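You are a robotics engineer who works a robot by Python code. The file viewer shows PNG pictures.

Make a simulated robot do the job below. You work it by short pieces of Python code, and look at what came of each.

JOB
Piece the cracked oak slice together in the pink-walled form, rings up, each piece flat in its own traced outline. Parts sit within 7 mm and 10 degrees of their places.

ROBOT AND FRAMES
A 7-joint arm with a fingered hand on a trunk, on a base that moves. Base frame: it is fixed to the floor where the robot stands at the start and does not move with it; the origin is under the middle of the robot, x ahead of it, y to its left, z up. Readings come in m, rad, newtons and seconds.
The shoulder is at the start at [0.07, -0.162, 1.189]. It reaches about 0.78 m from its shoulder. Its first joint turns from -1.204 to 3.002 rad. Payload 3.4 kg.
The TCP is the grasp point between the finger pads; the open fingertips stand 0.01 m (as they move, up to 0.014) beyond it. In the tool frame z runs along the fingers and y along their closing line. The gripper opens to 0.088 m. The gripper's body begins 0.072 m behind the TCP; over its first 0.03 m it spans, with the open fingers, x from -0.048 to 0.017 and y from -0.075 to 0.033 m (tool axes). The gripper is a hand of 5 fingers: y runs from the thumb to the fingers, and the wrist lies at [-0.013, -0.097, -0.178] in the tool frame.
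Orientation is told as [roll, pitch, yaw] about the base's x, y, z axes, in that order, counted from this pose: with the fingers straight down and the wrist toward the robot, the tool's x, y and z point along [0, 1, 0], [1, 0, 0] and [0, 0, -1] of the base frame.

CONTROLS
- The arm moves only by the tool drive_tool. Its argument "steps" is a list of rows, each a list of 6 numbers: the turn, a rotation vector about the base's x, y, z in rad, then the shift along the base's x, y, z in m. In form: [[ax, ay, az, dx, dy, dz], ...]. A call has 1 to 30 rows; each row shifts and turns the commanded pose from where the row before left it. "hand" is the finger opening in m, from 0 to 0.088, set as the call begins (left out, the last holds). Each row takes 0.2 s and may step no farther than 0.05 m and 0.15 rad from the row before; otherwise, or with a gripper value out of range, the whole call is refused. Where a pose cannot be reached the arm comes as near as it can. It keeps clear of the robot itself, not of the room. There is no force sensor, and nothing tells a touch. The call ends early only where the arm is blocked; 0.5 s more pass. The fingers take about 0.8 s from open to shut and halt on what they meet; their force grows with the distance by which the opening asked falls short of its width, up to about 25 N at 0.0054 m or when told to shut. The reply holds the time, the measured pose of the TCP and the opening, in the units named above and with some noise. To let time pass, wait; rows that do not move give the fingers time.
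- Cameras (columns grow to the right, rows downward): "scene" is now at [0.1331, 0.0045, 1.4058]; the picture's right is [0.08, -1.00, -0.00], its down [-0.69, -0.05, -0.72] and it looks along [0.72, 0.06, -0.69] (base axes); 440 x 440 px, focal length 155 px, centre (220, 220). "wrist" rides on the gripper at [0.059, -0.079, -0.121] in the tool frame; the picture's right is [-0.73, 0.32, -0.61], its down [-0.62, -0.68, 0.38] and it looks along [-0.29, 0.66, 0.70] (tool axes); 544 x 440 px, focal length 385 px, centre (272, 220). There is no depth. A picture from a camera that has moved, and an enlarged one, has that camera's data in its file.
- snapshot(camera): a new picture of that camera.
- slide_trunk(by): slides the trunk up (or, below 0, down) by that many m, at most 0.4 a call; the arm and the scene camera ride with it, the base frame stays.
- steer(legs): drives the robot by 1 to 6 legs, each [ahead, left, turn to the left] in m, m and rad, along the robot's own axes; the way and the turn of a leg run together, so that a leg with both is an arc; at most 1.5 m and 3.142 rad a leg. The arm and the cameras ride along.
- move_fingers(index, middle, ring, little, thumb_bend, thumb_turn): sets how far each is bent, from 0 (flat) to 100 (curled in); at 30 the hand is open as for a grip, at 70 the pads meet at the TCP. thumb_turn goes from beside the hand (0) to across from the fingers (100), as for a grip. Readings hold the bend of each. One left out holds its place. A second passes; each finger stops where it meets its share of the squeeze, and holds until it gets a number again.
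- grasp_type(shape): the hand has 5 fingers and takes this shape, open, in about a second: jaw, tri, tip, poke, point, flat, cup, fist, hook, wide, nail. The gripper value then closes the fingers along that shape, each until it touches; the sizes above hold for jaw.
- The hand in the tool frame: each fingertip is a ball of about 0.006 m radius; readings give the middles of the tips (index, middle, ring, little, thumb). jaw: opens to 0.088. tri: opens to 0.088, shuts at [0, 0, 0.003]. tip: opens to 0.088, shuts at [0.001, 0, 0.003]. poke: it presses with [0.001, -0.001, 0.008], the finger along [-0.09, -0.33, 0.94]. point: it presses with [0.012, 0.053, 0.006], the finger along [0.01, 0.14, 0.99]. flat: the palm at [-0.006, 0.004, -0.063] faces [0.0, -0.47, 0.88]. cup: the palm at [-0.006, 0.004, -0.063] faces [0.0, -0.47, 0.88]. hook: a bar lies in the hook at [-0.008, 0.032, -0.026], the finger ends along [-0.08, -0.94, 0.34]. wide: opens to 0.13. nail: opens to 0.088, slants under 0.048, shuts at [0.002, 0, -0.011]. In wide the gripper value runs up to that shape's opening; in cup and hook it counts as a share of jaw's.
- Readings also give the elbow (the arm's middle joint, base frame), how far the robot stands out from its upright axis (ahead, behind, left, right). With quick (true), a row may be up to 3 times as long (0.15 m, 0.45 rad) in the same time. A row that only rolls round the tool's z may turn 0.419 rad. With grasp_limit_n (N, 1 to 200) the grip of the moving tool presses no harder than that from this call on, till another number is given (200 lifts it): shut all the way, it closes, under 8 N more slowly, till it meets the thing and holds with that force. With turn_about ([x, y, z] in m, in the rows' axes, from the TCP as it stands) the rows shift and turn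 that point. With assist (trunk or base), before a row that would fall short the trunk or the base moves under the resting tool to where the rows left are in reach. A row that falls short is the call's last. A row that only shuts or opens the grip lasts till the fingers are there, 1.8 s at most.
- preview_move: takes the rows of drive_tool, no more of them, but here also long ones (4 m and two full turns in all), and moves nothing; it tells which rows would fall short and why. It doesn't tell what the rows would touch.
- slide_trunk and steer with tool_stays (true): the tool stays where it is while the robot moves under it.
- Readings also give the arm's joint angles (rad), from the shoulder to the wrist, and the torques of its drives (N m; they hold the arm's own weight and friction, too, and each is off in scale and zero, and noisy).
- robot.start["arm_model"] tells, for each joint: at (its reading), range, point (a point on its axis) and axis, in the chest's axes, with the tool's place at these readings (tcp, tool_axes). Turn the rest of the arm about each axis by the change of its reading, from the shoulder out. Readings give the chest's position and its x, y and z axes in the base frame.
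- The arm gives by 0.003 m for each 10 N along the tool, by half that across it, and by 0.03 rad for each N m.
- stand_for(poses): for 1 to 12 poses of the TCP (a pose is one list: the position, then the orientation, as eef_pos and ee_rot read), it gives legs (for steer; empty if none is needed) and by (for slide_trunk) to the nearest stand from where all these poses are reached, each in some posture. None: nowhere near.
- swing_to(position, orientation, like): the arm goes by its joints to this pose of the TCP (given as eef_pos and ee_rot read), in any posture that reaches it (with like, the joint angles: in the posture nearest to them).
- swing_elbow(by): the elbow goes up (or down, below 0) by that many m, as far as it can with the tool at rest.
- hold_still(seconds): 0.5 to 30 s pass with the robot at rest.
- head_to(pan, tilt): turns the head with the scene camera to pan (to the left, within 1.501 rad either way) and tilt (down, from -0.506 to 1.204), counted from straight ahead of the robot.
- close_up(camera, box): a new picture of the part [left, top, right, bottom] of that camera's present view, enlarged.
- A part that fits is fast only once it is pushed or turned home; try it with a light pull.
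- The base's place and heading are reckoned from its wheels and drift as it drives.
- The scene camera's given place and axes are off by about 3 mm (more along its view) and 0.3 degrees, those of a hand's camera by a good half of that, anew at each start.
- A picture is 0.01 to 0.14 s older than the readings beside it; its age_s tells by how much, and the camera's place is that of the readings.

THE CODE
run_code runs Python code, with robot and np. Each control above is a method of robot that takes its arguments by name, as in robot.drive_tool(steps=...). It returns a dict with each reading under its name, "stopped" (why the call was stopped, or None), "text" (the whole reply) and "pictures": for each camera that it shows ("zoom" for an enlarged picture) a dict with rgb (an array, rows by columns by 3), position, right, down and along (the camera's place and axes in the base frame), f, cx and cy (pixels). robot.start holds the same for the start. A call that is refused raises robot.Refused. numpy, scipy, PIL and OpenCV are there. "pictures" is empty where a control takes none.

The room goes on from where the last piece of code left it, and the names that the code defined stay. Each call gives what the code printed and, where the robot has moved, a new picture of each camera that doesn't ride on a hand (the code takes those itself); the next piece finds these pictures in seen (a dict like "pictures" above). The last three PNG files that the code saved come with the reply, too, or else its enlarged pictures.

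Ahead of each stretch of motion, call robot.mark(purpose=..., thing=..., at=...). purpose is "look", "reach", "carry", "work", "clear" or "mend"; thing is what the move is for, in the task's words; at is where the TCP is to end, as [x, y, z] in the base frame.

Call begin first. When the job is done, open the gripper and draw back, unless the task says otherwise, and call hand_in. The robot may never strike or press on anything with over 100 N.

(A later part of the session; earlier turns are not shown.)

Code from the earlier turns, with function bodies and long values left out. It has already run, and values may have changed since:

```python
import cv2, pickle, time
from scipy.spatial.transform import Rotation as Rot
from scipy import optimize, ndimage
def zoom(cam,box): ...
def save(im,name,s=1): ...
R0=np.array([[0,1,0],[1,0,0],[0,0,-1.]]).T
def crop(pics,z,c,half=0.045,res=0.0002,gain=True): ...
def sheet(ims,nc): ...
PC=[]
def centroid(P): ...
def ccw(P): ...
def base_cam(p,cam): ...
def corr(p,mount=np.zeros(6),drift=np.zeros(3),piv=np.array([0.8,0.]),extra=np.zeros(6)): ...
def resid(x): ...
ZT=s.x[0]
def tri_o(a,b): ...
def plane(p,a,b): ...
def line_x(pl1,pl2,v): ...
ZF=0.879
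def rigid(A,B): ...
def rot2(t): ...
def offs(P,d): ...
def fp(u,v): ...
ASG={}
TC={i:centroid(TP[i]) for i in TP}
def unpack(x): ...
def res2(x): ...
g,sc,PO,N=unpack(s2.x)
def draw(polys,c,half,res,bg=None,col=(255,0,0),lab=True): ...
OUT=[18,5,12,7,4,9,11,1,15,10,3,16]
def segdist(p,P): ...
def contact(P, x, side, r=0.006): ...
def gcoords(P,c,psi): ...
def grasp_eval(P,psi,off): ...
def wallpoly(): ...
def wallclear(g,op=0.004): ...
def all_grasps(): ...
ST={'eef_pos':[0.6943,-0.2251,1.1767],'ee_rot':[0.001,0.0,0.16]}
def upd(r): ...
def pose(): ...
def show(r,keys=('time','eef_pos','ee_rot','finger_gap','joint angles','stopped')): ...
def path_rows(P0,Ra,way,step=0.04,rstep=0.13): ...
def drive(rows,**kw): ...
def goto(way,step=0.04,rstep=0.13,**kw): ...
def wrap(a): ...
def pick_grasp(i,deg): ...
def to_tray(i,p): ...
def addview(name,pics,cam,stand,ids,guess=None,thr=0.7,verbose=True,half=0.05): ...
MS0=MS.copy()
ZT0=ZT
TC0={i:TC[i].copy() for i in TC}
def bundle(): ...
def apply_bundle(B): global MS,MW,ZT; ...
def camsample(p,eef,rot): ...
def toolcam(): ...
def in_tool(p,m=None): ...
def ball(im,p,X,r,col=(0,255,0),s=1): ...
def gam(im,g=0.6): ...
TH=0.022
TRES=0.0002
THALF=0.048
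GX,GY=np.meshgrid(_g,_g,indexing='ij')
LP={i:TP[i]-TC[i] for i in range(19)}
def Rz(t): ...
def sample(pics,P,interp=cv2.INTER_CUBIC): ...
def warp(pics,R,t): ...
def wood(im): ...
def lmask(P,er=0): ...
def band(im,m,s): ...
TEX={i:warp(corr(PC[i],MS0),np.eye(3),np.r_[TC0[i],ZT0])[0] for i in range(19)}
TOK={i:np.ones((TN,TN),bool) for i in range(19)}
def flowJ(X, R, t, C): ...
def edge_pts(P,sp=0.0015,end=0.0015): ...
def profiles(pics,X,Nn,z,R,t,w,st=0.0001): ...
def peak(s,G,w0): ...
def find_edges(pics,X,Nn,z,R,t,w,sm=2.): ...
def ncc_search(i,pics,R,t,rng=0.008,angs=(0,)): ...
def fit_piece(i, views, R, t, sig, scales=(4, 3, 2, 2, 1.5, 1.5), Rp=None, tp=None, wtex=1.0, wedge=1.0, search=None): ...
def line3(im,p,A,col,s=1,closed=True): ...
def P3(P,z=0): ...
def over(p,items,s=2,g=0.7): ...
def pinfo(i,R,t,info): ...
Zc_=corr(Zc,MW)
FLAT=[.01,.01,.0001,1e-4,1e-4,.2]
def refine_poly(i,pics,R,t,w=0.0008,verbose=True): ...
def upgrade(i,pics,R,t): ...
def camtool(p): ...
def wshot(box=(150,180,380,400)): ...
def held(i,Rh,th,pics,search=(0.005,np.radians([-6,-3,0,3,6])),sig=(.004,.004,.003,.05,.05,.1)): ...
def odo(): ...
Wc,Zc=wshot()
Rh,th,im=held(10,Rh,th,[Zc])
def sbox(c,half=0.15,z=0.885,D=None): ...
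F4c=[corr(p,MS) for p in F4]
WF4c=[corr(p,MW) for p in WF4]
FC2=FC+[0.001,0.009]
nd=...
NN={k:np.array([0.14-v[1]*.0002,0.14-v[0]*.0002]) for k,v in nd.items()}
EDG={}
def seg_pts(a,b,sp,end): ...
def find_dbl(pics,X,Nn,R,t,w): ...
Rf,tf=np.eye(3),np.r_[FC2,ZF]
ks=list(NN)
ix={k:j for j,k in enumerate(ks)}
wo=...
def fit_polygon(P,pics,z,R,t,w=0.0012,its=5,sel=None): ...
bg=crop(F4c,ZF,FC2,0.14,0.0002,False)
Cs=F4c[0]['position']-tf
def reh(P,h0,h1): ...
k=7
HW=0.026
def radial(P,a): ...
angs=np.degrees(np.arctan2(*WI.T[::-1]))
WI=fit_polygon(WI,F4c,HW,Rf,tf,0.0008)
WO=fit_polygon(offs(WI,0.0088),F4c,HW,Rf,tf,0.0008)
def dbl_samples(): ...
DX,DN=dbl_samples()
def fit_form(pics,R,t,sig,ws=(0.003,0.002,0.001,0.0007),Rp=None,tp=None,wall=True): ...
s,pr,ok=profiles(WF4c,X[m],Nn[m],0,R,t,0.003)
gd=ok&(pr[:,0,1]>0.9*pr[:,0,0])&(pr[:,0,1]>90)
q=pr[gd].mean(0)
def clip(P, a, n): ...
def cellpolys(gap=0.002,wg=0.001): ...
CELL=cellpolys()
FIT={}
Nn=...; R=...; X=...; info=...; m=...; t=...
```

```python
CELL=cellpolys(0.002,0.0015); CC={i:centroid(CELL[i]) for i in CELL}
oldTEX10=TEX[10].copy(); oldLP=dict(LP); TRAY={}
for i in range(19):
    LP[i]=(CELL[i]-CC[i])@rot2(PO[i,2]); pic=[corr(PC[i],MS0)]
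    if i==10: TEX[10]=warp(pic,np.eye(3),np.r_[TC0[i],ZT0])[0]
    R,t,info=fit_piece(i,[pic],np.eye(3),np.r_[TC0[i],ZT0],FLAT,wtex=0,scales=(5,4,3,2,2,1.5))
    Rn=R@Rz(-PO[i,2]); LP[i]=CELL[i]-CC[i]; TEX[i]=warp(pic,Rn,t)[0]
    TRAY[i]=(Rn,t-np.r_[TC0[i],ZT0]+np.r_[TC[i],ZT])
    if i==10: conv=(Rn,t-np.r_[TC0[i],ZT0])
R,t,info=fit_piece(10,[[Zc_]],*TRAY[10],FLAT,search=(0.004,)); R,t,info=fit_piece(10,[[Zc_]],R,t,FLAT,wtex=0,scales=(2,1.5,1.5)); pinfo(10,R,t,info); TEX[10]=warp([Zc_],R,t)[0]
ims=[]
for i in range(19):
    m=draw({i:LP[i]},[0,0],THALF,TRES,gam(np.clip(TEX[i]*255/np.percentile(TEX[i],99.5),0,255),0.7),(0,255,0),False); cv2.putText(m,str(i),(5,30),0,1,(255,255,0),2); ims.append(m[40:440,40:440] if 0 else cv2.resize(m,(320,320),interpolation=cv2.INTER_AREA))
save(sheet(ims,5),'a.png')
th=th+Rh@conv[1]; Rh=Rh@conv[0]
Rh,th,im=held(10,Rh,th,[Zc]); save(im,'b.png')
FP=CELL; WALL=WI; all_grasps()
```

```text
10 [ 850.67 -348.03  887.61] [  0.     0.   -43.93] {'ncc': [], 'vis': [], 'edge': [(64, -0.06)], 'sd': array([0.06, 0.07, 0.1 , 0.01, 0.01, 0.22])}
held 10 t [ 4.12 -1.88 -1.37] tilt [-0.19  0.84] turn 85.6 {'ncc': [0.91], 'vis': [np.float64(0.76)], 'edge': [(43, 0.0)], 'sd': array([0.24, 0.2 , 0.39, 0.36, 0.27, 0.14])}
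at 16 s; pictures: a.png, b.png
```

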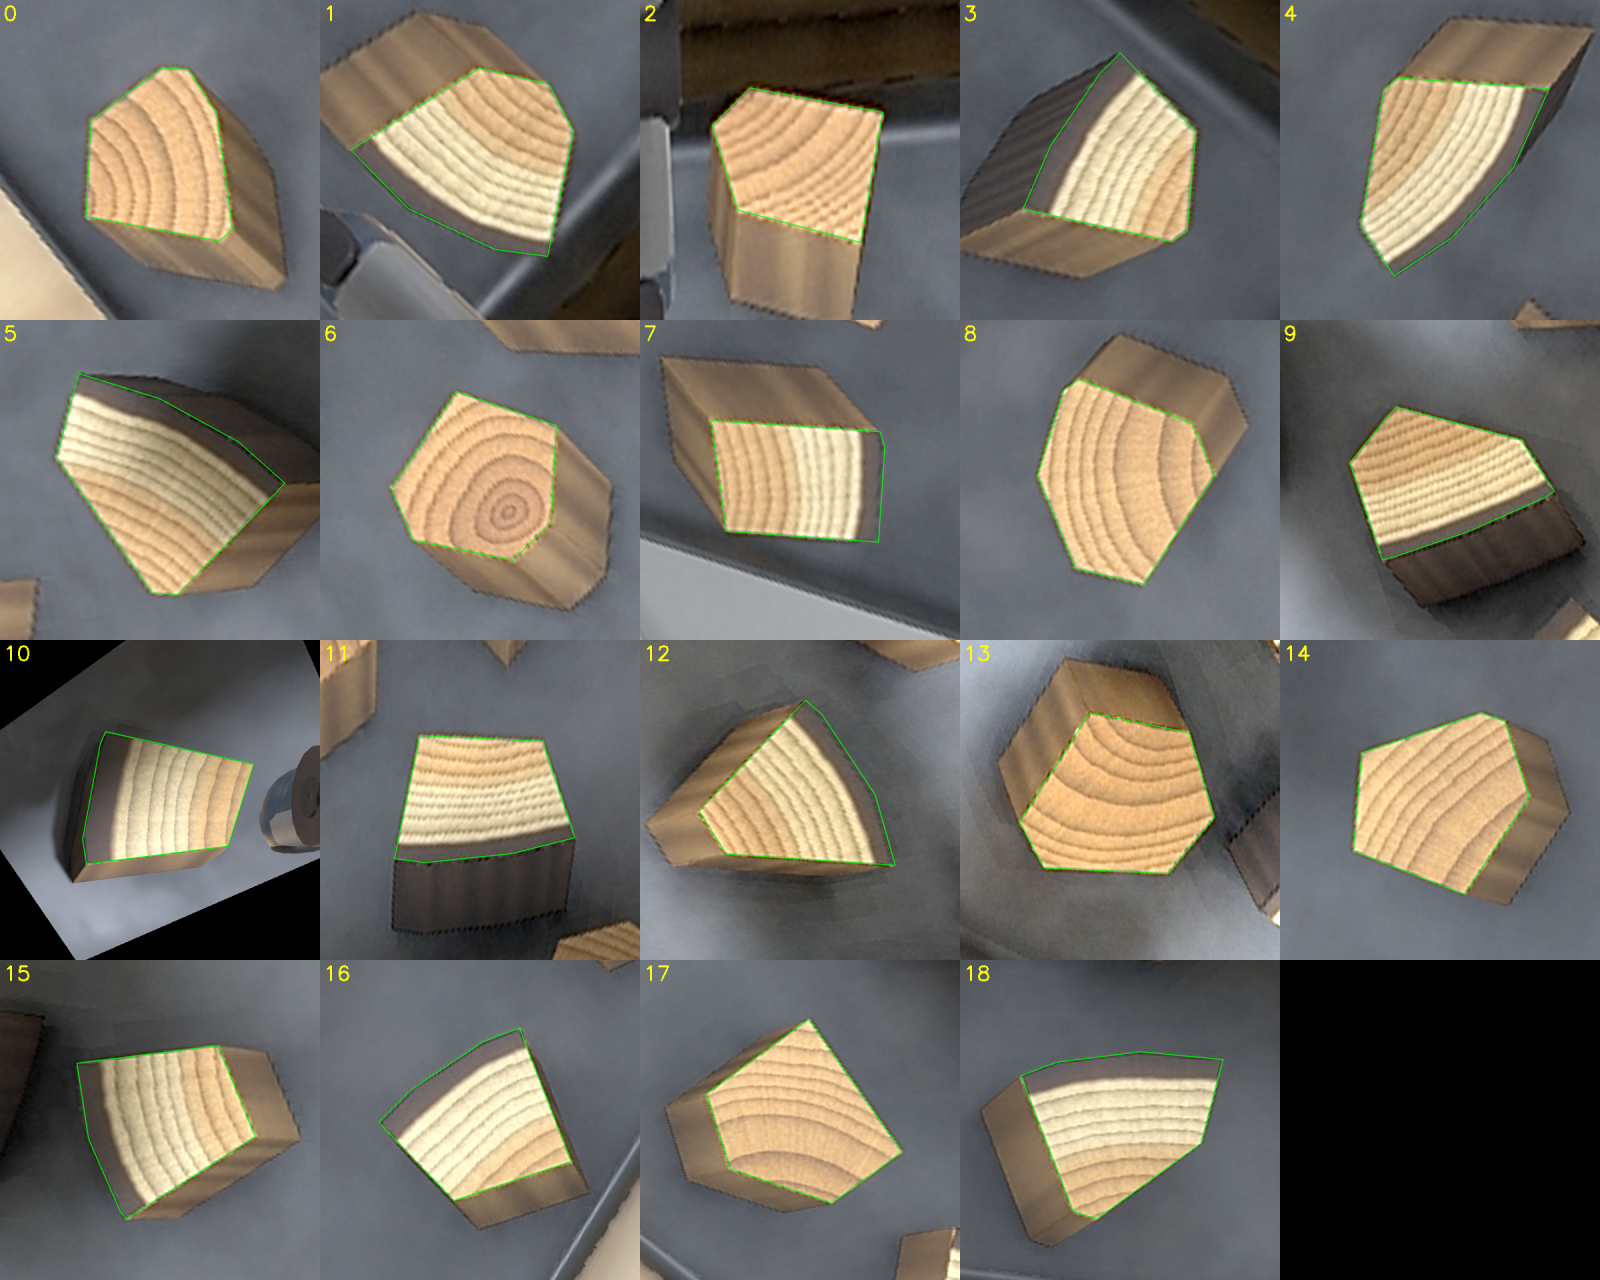

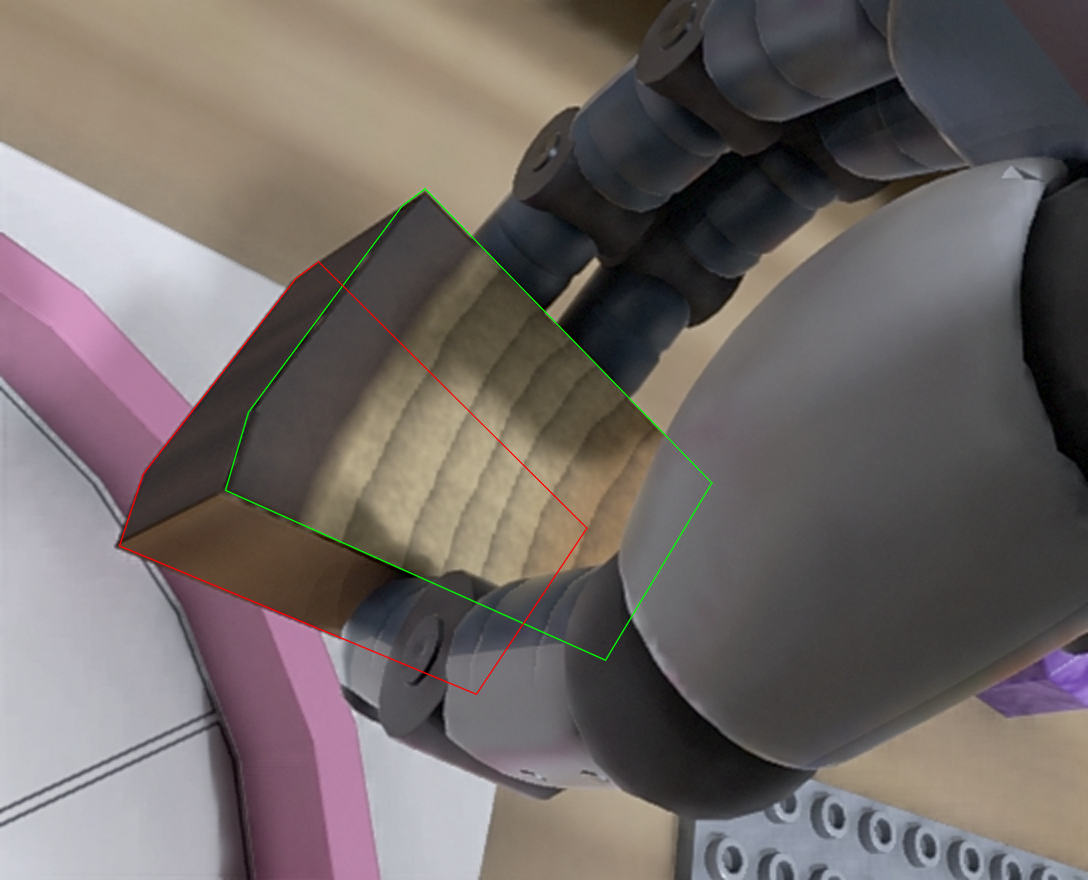

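```python
def fit_piece(i,views,R,t,sig,scales=(4,3,2,2,1.5,1.5),Rp=None,tp=None,wtex=1.,wedge=1.,search=None,bottom=False):
    Rp=R.copy() if Rp is None else Rp; tp=t.copy() if tp is None else tp
    if search: sc0,R,t=ncc_search(i,views[0],R,t,*search)
    m0=lmask(LP[i],4)&wood(TEX[i])&TOK[i]; X,Nn,K=edge_pts(LP[i]); info={}
    tw=cv2.remap(wood(TEX[i]).astype(np.uint8),((THALF-(X-0.001*Nn)[:,1:2])/TRES).astype(np.float32),((THALF-(X-0.001*Nn)[:,0:1])/TRES).astype(np.float32),cv2.INTER_NEAREST)[:,0]>0
    for si,s in enumerate(scales):
        H=np.diag(1/np.array(sig,float)**2); b=H@np.r_[R.T@(tp-t),Rot.from_matrix(R.T@Rp).as_rotvec()]; info={'ncc':[],'vis':[],'edge':[]}
        for pics in views:
            C=pics[0]['position']; pxmm=np.linalg.norm(C-t)/max(p['f'] for p in pics)
            if wtex>0:
              im,ok=warp(pics,R,t); m=m0&(cv2.erode((wood(im)&ok).astype(np.uint8),np.ones((7,7),np.uint8))>0)
              if m.sum()>1500:
                ss=max(s,0.6*pxmm/TRES); A=band(TEX[i],m,ss); Bm=band(im,m,ss); gy,gx=np.gradient((A+Bm)/2); mm=cv2.erode(m.astype(np.uint8),np.ones((3,3),np.uint8))>0; mm[1::2]=False; mm[:,1::2]=False
                e=(Bm-A); we=1/(1+cv2.GaussianBlur(e*e*m,(0,0),6)/0.3)**2
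                G=-np.c_[gy[mm],gx[mm]]/TRES; J=-np.einsum('nk,nkp->np',G,flowJ(np.c_[GX[mm],GY[mm],0*GX[mm]],R,t,C)); w=we[mm]*wtex/(3*ss*ss)
                H=H+(J*w[:,None]).T@J; b=b+(J*w[:,None]).T@e[mm]
                info['ncc'].append(round(float(np.corrcoef(A[mm],Bm[mm])[0,1]),2)); info['vis'].append(round(float(m.sum()/m0.sum()),2))
            if wedge>0:
              for z in([0,-TH] if bottom and si>=2 else [0]):
                d,g,iw=find_edges(pics,X,Nn,z,R,t,max(0.0003*s,0.8*pxmm),max(2.,0.6*pxmm/0.0001))
                J=np.einsum('nk,nkp->np',Nn,flowJ(P3(X,z),R,t,C)); se=0.00012+0.3*pxmm
                w=wedge*np.clip((g-0.008)/0.03,0,1)*np.where(tw,iw,0.3 if z==0 else 0.6)/(1+(d/(0.00012*s))**2)**2/se**2
                if z<0:
                    c=R.T@(C-t); w=w*((((c[:2]-X)*Nn).sum(1)/(c[2]+TH))>0.08)
                H=H+(J*w[:,None]).T@J; b=b+(J*w[:,None]).T@d
                gd=w>0.1/se**2; info['edge'].append((int(gd.sum()),round(float(np.mean(d[gd])*1e3),2) if gd.any() else 0))
        dp=np.linalg.solve(H,b); t=t+R@dp[:3]; R=R@Rot.from_rotvec(dp[3:]).as_matrix()
    info['sd']=np.round(np.sqrt(np.diag(np.linalg.inv(H)))*[1e3,1e3,1e3,57,57,57],2); info['H']=H
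    return R,t,info
def prism(i,R,t,c1=(0,255,0),c2=(255,0,0)): return [(P3(LP[i])@R.T+t,c1),(P3(LP[i],-TH)@R.T+t,c2)]
def wviews():
    a=robot.snapshot(camera='wrist')['pictures']['wrist']; camsample(a,ST['eef_pos'],ST['ee_rot'])
    return [a]+[zoom('wrist',b) for b in([0,60,240,255],[0,245,240,440],[190,80,430,275],[125,190,365,385])]
def heldfit(i,Rh,th,W,search=(0.004,np.radians([-4,-2,0,2,4])),sig=(.004,.004,.002,.05,.05,.1),bottom=True):
    R,t,info=fit_piece(i,[[in_tool(W[0]),in_tool(W[-1])]],Rh,th,sig,search=search,bottom=bottom)
    tilt=np.degrees([np.arctan2(R[0,2],-R[2,2]),np.arctan2(R[1,2],-R[2,2])])
    print('held',i,'t',np.round(t*1e3,2),'tilt',np.round(tilt,2),'turn',round(np.degrees(np.arctan2(R[1,0],R[0,0])),2),{k:v for k,v in info.items() if k!='H'})
    return R,t
def toolpose(W):
    # mean of the two noisy readings of the tool's pose
    P1,R1=camtool(W[0]); P2,R2=pose(); return (P1+P2)/2,Rot.from_matrix([R1,R2]).mean().as_matrix()
def rel(Rft,tft,Rh,th): return Rft.T@Rh,Rft.T@(th-tft)   # piece in the form frame
def perr(i,R,t,goal=None):
    g=np.r_[CC[i],0] if goal is None else goal; e=Rot.from_matrix(R).as_euler('xyz',degrees=True); bot=t-TH*R[:,2]
    print('piece',i,'bottom off (mm)',np.round((bot[:2]-g[:2])*1e3,2),'height',round(bot[2]*1e3,2),'tilt',np.round(e[:2],2),'turn',round(e[2]-np.degrees(g[2]),2))
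def tool_goal(goal,h,Rft,tft,Rh,th,Pt,Rt):
    # tool pose (odometry frame) that puts the held piece level at goal (x,y,turn in the form frame), bottom at height h
    Rg=Rt@Rft@Rz(goal[2]); tg=Pt+Rt@(tft+Rft@np.r_[goal[:2],h+TH]); Rn=Rg@Rh.T; return tg-Rn@th,Rn
def outward(i,b=0.0007):
    if i not in OUT: return np.r_[CC[i],0]
    X,Nn,K=edge_pts(CELL[i],0.001,0.0005); m=np.array([cv2.pointPolygonTest((WI*1000).astype(np.float32),tuple(map(float,x*1000)),True)<1.7 for x in X]); n=Nn[m].mean(0)
    return np.r_[CC[i]+b*n/np.linalg.norm(n),0]
W=wviews(); Rh,th=heldfit(10,Rh,th,W); Pt,Rt=toolpose(W)
Rft,tft,info=fit_form([in_tool(p) for p in W],Rt.T@Rf,Rt.T@(tf-Pt),[.005,.005,.002,.005,.005,.01]); pinfo('form',Rt@Rft,Rt@tft+Pt-tf,info)
goal=outward(10); Pg,Rg=tool_goal(goal,0.034,Rft,tft,Rh,th,Pt,Rt); print(Pg,Rot.from_matrix(Rg@R0.T).as_euler('xyz',degrees=True))
rows=path_rows(Pt,Rt,[(Pg+[0,0,0.02],Rg),(Pg,Rg)],step=0.035); print(robot.preview_move(steps=rows)['text'])
r=drive(rows); show(r)
def look_form(i,goal,Rh,th,name='a.png'):
    W=wviews(); Rh,th=heldfit(i,Rh,th,W); Pt,Rt=toolpose(W); v=[in_tool(p) for p in W]
    Rft,tft,info=fit_form(v,Rt.T@Rf,Rt.T@(tf-Pt),[.005,.005,.002,.004,.004,.01]); pinfo('form',Rt@Rft,Rt@tft+Pt-tf,info)
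    perr(i,*rel(Rft,tft,Rh,th),goal)
    it=prism(i,Rh,th)+[(P3(CELL[j])@Rft.T+tft,(0,200,255)) for j in CELL]+[(P3(WI,HW)@Rft.T+tft,(255,255,0))]
    save(over(v[0],it),name); return W,Rh,th,Rft,tft,Pt,Rt
W,Rh,th,Rft,tft,Pt,Rt=look_form(10,goal,Rh,th)
```

```text
held 10 t [ 4.24 -2.06 -1.65] tilt [-0.28  1.06] turn 85.6 {'ncc': [0.91], 'vis': [0.76], 'edge': [(39, 0.02), (32, 0.09)], 'sd': array([0.11, 0.09, 0.17, 0.15, 0.18, 0.12])}
form [0.99 0.63 0.25] [-0.03 -0.06 -0.02] {'n': 334, 'rms': 0.013, 'sd': array([0.03, 0.04, 0.25, 0.16, 0.19, 0.03])}
[0.6734 0.6353 0.9336] [-0.3105 -1.12   -4.4144]
every row is in reach
fingertips at the last pose, as now bent (base frame): [[0.693, 0.641, 0.93], [0.69, 0.627, 0.93], [0.667, 0.615, 0.988], [0.665, 0.606, 0.992], [0.65, 0.637, 0.93]]
{'time': 17.8, 'eef_pos': [0.6736, 0.6358, 0.9302], 'ee_rot': [-0.004, -0.018, -0.079], 'finger_gap': 0.0259, 'joint angles': [1.763, 0.314, -2.11, 1.806, 0.935, -1.215, 1.93], 'stopped': None}
held 10 t [ 4.8  -2.02 -1.79] tilt [-0.35  1.33] turn 86.76 {'ncc': [0.97], 'vis': [0.74], 'edge': [(43, -0.03), (35, 0.03)], 'sd': array([0.09, 0.07, 0.14, 0.14, 0.15, 0.11])}
form [ 0.78  0.53 -0.02] [0.02 0.01 0.11] {'n': 221, 'rms': 0.056, 'sd': array([0.08, 0.16, 0.18, 0.04, 0.06, 0.03])}
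piece 10 bottom off (mm) [0.42 0.96] height 31.43 tilt [0.13 0.33] turn -1.44
at 18 s; pictures: scene, a.png
```

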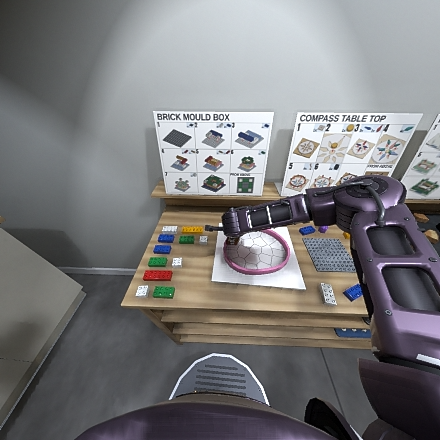

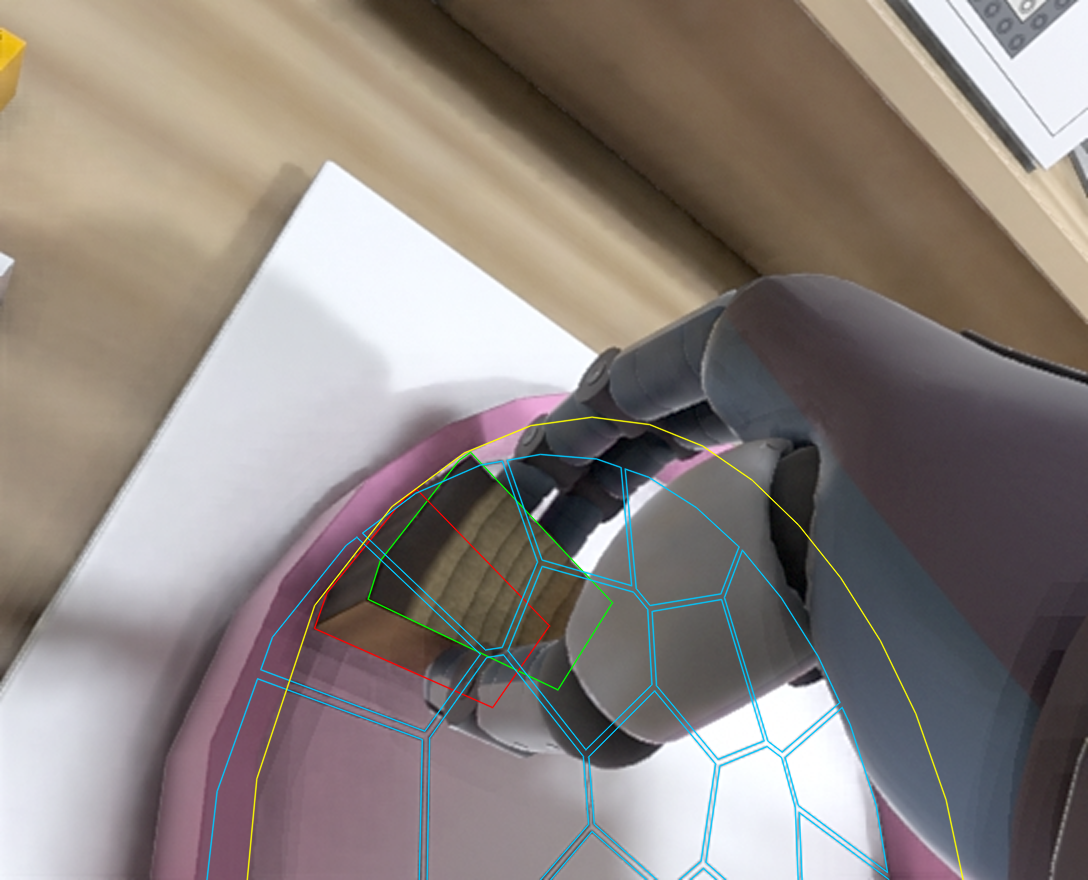

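```python
WX1,WN1,_=edge_pts(WI,0.0015,0.002); WX2,WN2,_=edge_pts(WO,0.0015,0.002); WX=np.vstack([WX1,WX2]); WN=np.vstack([-WN1,WN2])
def find_wall(pics,R,t,w):
    s,pr,ok=profiles(pics,WX,WN,HW,R,t,w+0.0012); G=np.linalg.norm(ndimage.gaussian_filter1d(np.log(pr+15),3.,axis=1,order=1),axis=2)
    d,g,k=peak(s,G,w*0.7); r=np.arange(len(k)); a=pr[r,np.clip(k-8,0,len(s)-1)]+3; o=pr[r,np.clip(k+8,0,len(s)-1)]+3
    pink=lambda c:(c[:,0]>1.3*c[:,1])&(c[:,2]>1.12*c[:,1])&(c[:,0]>1.08*c[:,2])
    white=(np.abs(np.log(o[:,0]/o[:,1]))<0.2)&(o[:,1]>a[:,1])
    return d,g*ok*pink(a)*(pink(o)|white|(o[:,1]>1.12*o[:,2]))
def fit_form(pics,R,t,sig,ws=(0.003,0.002,0.001,0.0007),Rp=None,tp=None,wall=0.15,skip=()):
    Rp=R.copy() if Rp is None else Rp; tp=t.copy() if tp is None else tp; C=pics[0]['position']
    for w in ws:
        H=np.diag(1/np.array(sig,float)**2); b=H@np.r_[R.T@(tp-t),Rot.from_matrix(R.T@Rp).as_rotvec()]
        d,g=find_dbl(pics,DX,DN,R,t,w); J=np.einsum('nk,nkp->np',DN,flowJ(P3(DX),R,t,C)); w0=(g>0.07)*1.
        n1=len(d)
        if wall:
            d2,g2=find_wall(pics,R,t,w); d=np.r_[d,d2]; J=np.vstack([J,np.einsum('nk,nkp->np',WN,flowJ(P3(WX,HW),R,t,C))]); w0=np.r_[w0,wall*(g2>0.012)]
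        dp=np.zeros(6)
        for _ in range(5):
            e=d-J@dp; rw=1/(1+(e/(w*0.3))**2)**2; ww=w0*rw/0.0002**2
            H2=H+(J*ww[:,None]).T@J; dp=np.linalg.solve(H2,b+(J*ww[:,None]).T@d)
        t=t+R@dp[:3]; R=R@Rot.from_rotvec(dp[3:]).as_matrix()
    gd=(w0>0)&(rw>0.3); f=lambda m:(int(m.sum()),round(float(np.sqrt(np.mean(e[m]**2))*1e3),2) if m.any() else 0)
    isl=np.arange(len(d))<n1
    return R,t,dict(lines=f(gd&isl),wall=f(gd&~isl),bad=int(((w0>0)&~gd).sum()),sd=np.round(np.sqrt(np.diag(np.linalg.inv(H2)))*[1e3,1e3,1e3,57,57,57],2),H=H2)
Rft,tft,info=fit_form([in_tool(p) for p in W],Rt.T@Rf,Rt.T@(tf-Pt),[.005,.005,.002,.004,.004,.01]); pinfo('form',Rt@Rft,Rt@tft+Pt-tf,info); perr(10,*rel(Rft,tft,Rh,th),goal)
P1,R1=tool_goal(goal,0.029,Rft,tft,Rh,th,Pt,Rt); P2,R2=tool_goal(goal,0.003,Rft,tft,Rh,th,Pt,Rt)
r=drive(path_rows(Pt,Rt,[(P1,R1),(P2,R2)],step=0.009)); show(r); print(r['fingertips'])
W,Rh,th,Rft,tft,Pt,Rt=look_form(10,goal,Rh,th)
```

```text
form [ 0.85  0.35 -0.22] [-0.01 -0.04  0.12] {'lines': (218, 0.06), 'wall': (57, 0.11), 'bad': 104, 'sd': array([0.06, 0.09, 0.11, 0.04, 0.05, 0.02])}
piece 10 bottom off (mm) [0.38 1.12] height 31.68 tilt [0.16 0.38] turn -1.44
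{'time': 19.0, 'eef_pos': [0.6724, 0.6356, 0.9051], 'ee_rot': [-0.01, -0.026, -0.055], 'finger_gap': 0.0259, 'joint angles': [1.728, 0.3, -2.154, 1.796, 0.871, -1.18, 1.96], 'stopped': None}
[[0.006, 0.0192, 0.0038], [-0.0078, 0.0169, 0.0035], [-0.021, -0.0043, -0.0551], [-0.0312, -0.0047, -0.0591], [0.0007, -0.0232, 0.0026]]
held 10 t [ 4.84 -2.04 -1.82] tilt [-0.2   1.41] turn 86.83 {'ncc': [0.97], 'vis': [0.76], 'edge': [(31, -0.02), (12, -0.07)], 'sd': array([0.15, 0.12, 0.23, 0.27, 0.16, 0.12])}
form [ 0.55  0.1  -0.38] [-0.07  0.04  0.01] {'lines': (245, 0.05), 'wall': (54, 0.12), 'bad': 58, 'sd': array([0.06, 0.09, 0.1 , 0.04, 0.04, 0.02])}
piece 10 bottom off (mm) [-0.8   0.45] height 5.98 tilt [-0.29 -0.09] turn 0.04
at 19 s; pictures: scene, a.png
```

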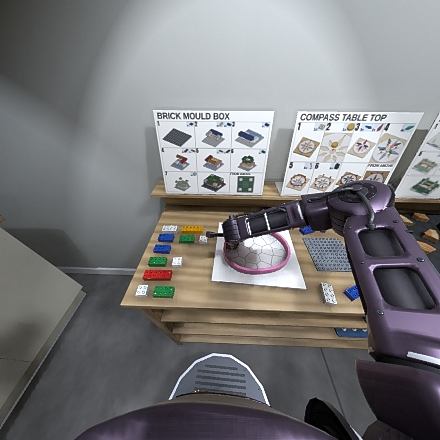

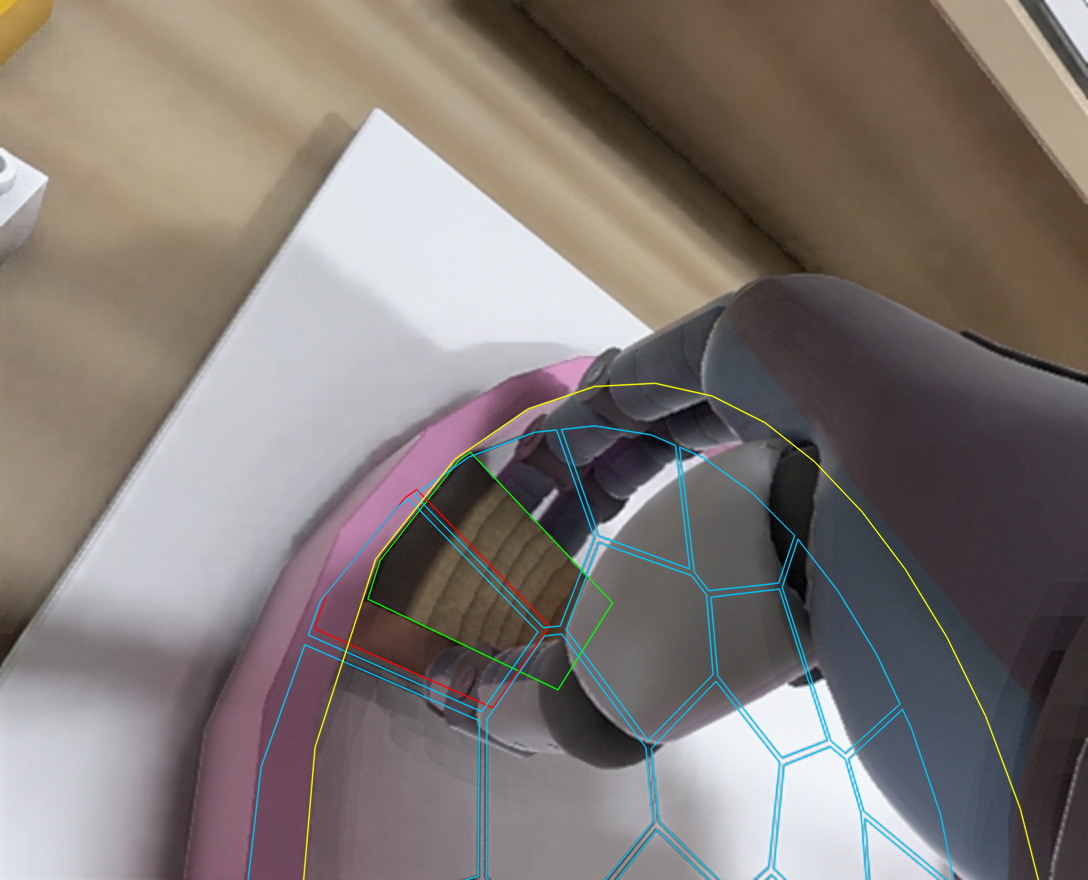

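```python
W,Rh,th,Rft,tft,Pt,Rt=look_form(10,goal,Rh,th); print(W[0]['position'],W[0]['age_s'])
```

```text
held 10 t [ 4.87 -2.07 -1.87] tilt [-0.22  1.44] turn 86.84 {'ncc': [0.97], 'vis': [0.75], 'edge': [(31, -0.01), (17, -0.07)], 'sd': array([0.14, 0.11, 0.21, 0.24, 0.17, 0.12])}
form [ 0.55  0.1  -0.38] [-0.07  0.04  0.01] {'lines': (245, 0.05), 'wall': (53, 0.12), 'bad': 52, 'sd': array([0.06, 0.09, 0.1 , 0.04, 0.04, 0.02])}
piece 10 bottom off (mm) [-0.84  0.49] height 6.03 tilt [-0.28 -0.06] turn 0.02
[0.5933 0.6984 1.0228] 0.037
at 19 s; pictures: a.png
```

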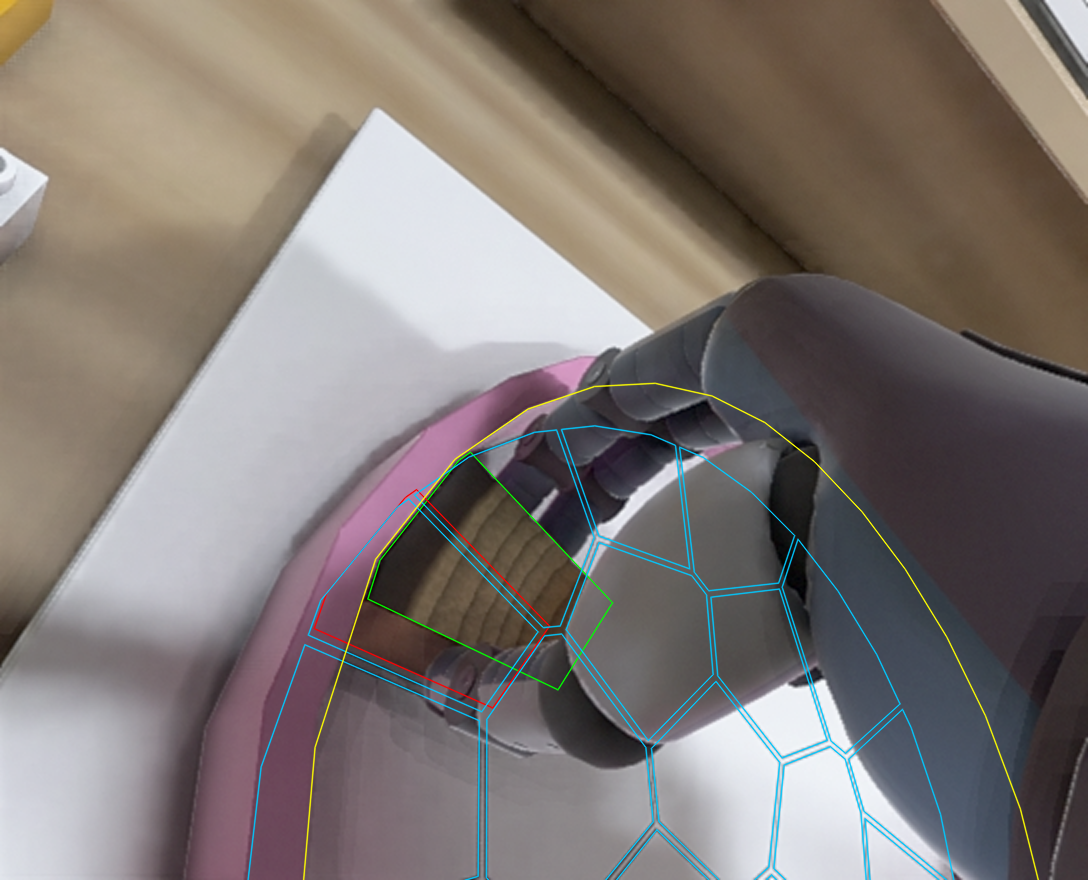

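```python
P2,R2=tool_goal(goal,0.0003,Rft,tft,Rh,th,Pt,Rt); rows=path_rows(Pt,Rt,[(P2,R2)],step=0.003); print(np.array(rows).sum(0))
r=drive(rows); show(r)
W,Rh,th,Rft,tft,Pt,Rt=look_form(10,goal,Rh,th)
```

```text
[ 0.0048  0.001  -0.0004  0.0009 -0.0006 -0.0058]
{'time': 19.9, 'eef_pos': [0.6738, 0.6345, 0.9004], 'ee_rot': [-0.009, -0.029, -0.053], 'finger_gap': 0.026, 'joint angles': [1.716, 0.3, -2.155, 1.784, 0.86, -1.175, 1.958], 'stopped': None}
held 10 t [ 4.8  -1.82 -2.32] tilt [-0.3   2.63] turn 86.87 {'ncc': [0.97], 'vis': [0.74], 'edge': [(51, 0.02), (12, 0.04)], 'sd': array([0.13, 0.1 , 0.2 , 0.25, 0.16, 0.11])}
form [ 0.03  0.66 -0.97] [-0.06 -0.07  0.09] {'lines': (219, 0.06), 'wall': (59, 0.11), 'bad': 72, 'sd': array([0.06, 0.09, 0.09, 0.04, 0.04, 0.03])}
piece 10 bottom off (mm) [ 0.15 -0.09] height 2.21 tilt [-0.1   1.14] turn -0.03
at 20 s; pictures: scene, a.png
```

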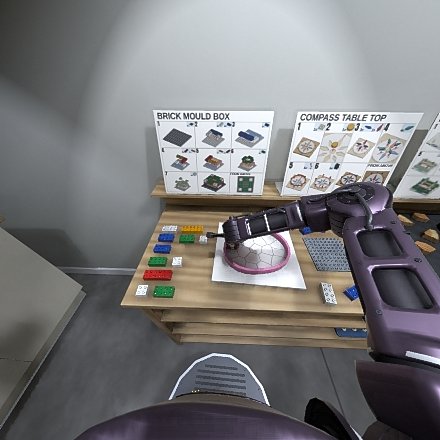

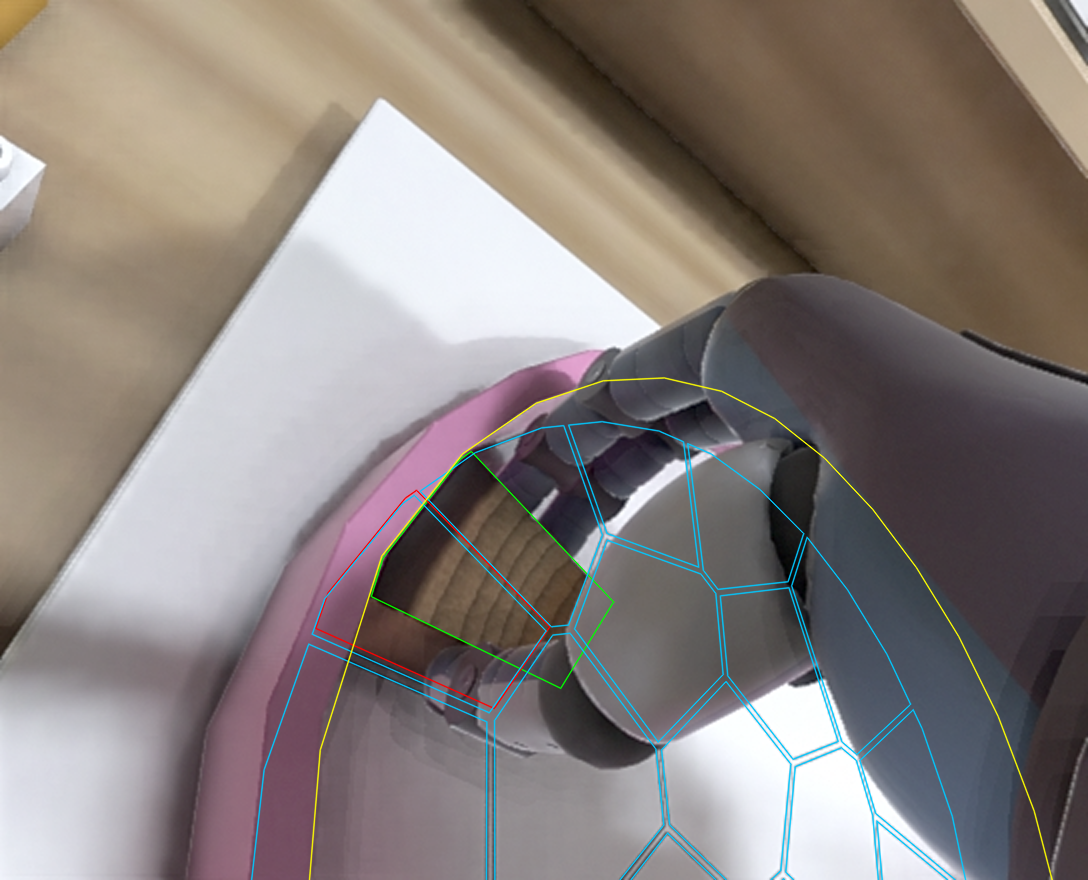

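```python
v=in_tool(W[-1]); save(over(v,prism(10,Rh,th)+[(P3(CELL[j])@Rft.T+tft,(0,200,255)) for j in (10,)],g=0.5),'a.png')
save(over(v,[],g=0.5),'b.png')
Zs=zoom('scene',[200,205,274,279]); save(gam(Zs['rgb']),'c.png',2.5)
for bt in(False,True):
    R_,t_=heldfit(10,Rh,th,W,bottom=bt); perr(10,*rel(Rft,tft,R_,t_),goal)
print(ST['fingertips'],ST['joint torques'])
```

```text
held 10 t [ 4.62 -1.55 -1.91] tilt [-0.2   2.36] turn 86.87 {'ncc': [0.98], 'vis': [0.74], 'edge': [(52, 0.03)], 'sd': array([0.22, 0.16, 0.32, 0.29, 0.22, 0.12])}
piece 10 bottom off (mm) [ 0.52 -0.33] height 1.81 tilt [-0.22  0.87] turn -0.03
held 10 t [ 4.81 -1.82 -2.33] tilt [-0.31  2.63] turn 86.87 {'ncc': [0.97], 'vis': [0.74], 'edge': [(51, 0.02), (11, 0.03)], 'sd': array([0.13, 0.1 , 0.2 , 0.25, 0.16, 0.11])}
piece 10 bottom off (mm) [ 0.14 -0.08] height 2.22 tilt [-0.09  1.14] turn -0.03
[[0.006, 0.0192, 0.0038], [-0.0078, 0.0169, 0.0035], [-0.021, -0.0043, -0.0551], [-0.0312, -0.0047, -0.0591], [0.0012, -0.022, 0.0031]] [11.68, -0.12, 4.26, 0.13, -0.26, -0.16, 0.12]
at 20 s; pictures: a.png, b.png, c.png
```

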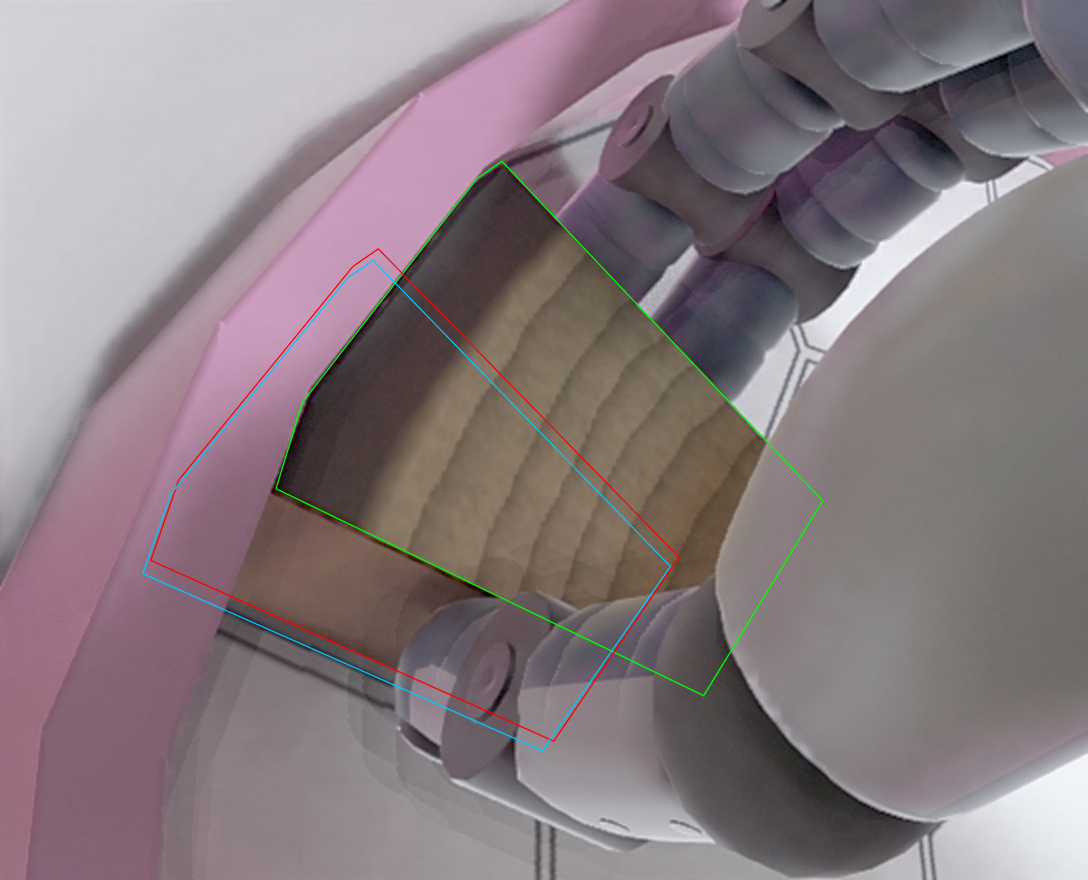

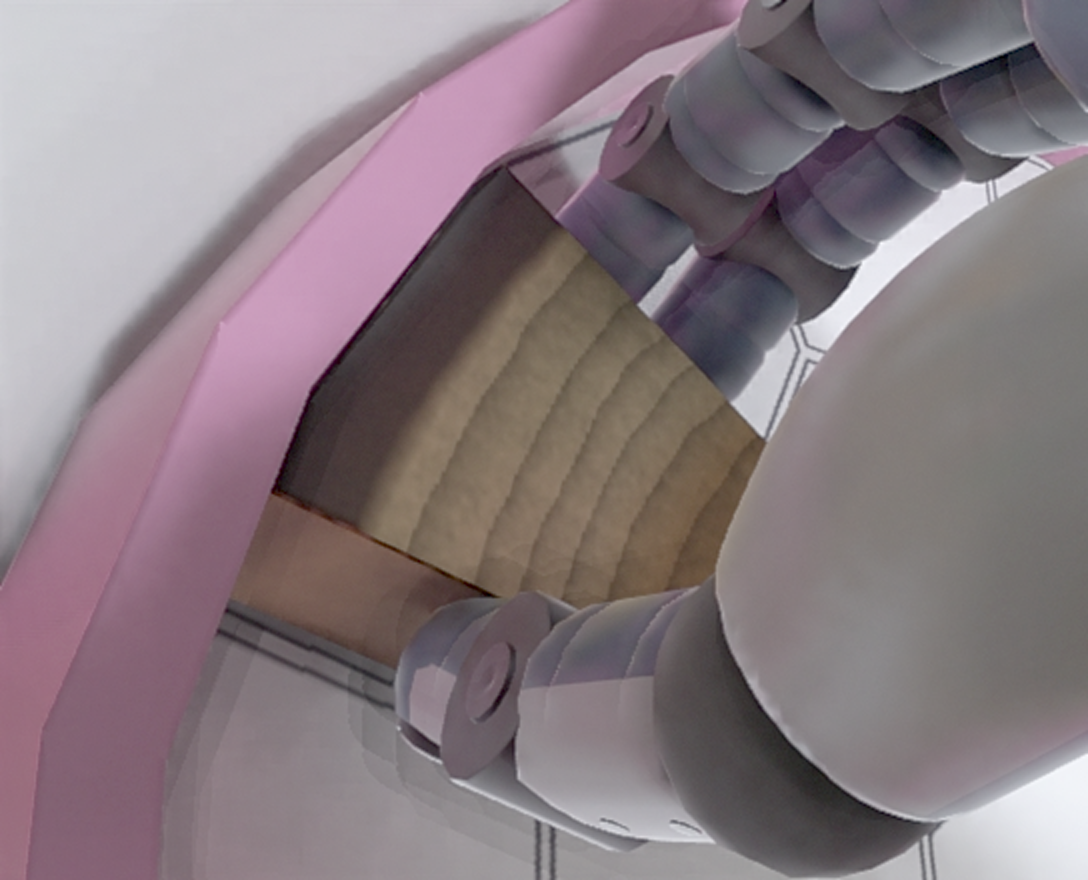

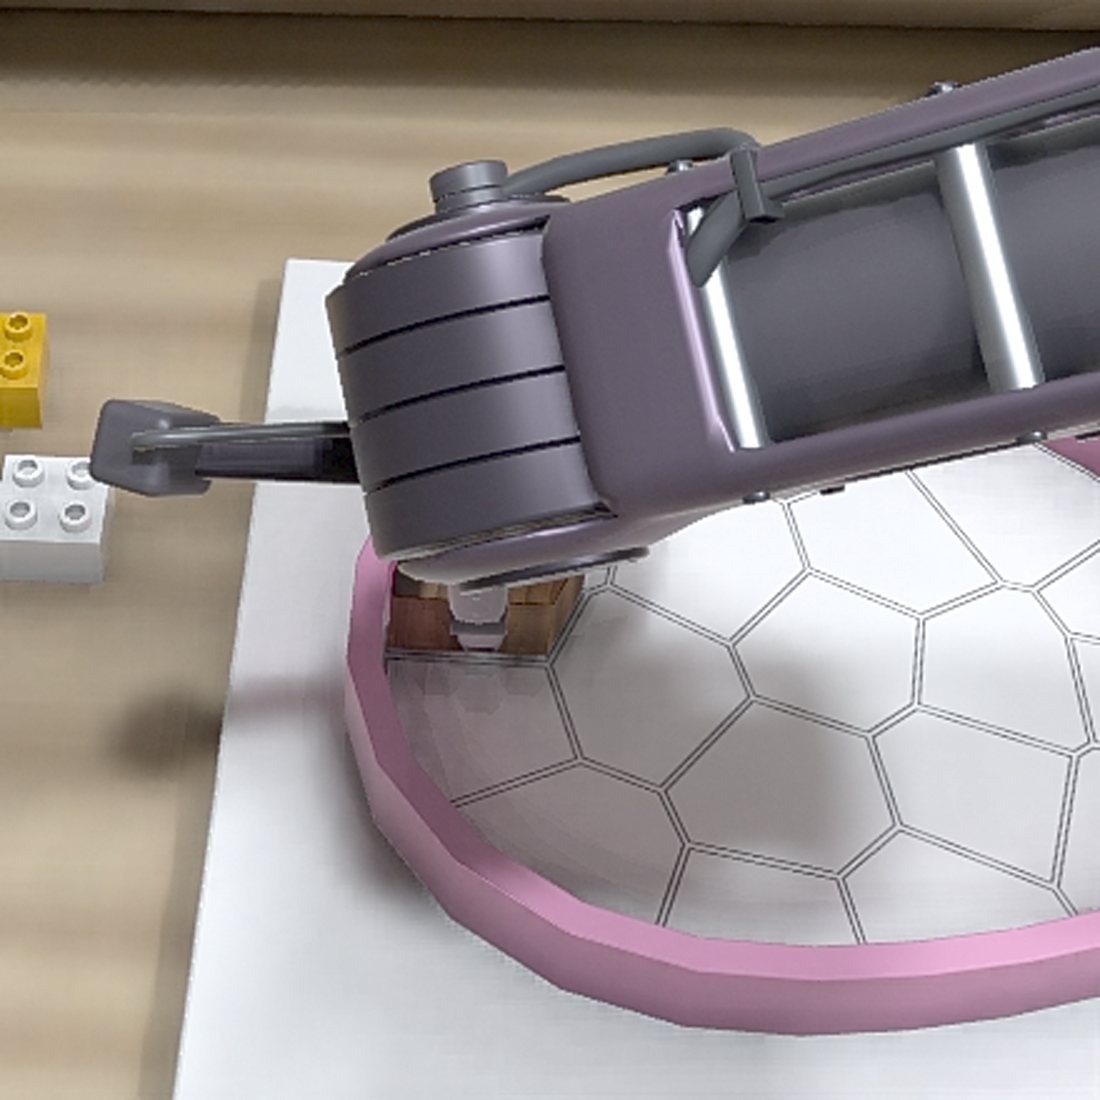

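```python
robot.mark(purpose='clear',thing='oak piece 10',at=[0.674,0.634,1.0])
r=drive([[0,0,0,0,0,-0.0015],[0]*6],hand=0.040); show(r); print(r['fingertips'])
W=wviews(); R_,t_=heldfit(10,Rh,th,W); Pt,Rt=toolpose(W); Rft,tft,info=fit_form([in_tool(p) for p in W],Rt.T@Rf,Rt.T@(tf-Pt),[.005,.005,.002,.004,.004,.01]); perr(10,*rel(Rft,tft,R_,t_),goal)
save(over(in_tool(W[-1]),prism(10,R_,t_)+[(P3(CELL[j])@Rft.T+tft,(0,200,255)) for j in (10,)],g=0.5),'a.png')
```

```text
{'time': 20.9, 'eef_pos': [0.6737, 0.6339, 0.8975], 'ee_rot': [-0.011, -0.029, -0.053], 'finger_gap': 0.0398, 'joint angles': [1.709, 0.298, -2.157, 1.784, 0.853, -1.175, 1.962], 'stopped': None}
[[0.0068, 0.0253, 0.0042], [-0.0079, 0.0262, 0.0032], [-0.0204, -0.0045, -0.0519], [-0.0311, -0.0052, -0.0558], [0.0006, -0.0278, 0.0024]]
held 10 t [ 5.06 -1.13 -3.91] tilt [-0.12  1.94] turn 86.86 {'ncc': [0.98], 'vis': [0.8], 'edge': [(38, -0.02), (5, 0.05)], 'sd': array([0.17, 0.13, 0.25, 0.26, 0.18, 0.12])}
piece 10 bottom off (mm) [0.82 0.  ] height 0.97 tilt [-0.35  0.47] turn -0.01
at 21 s; pictures: scene, a.png
```

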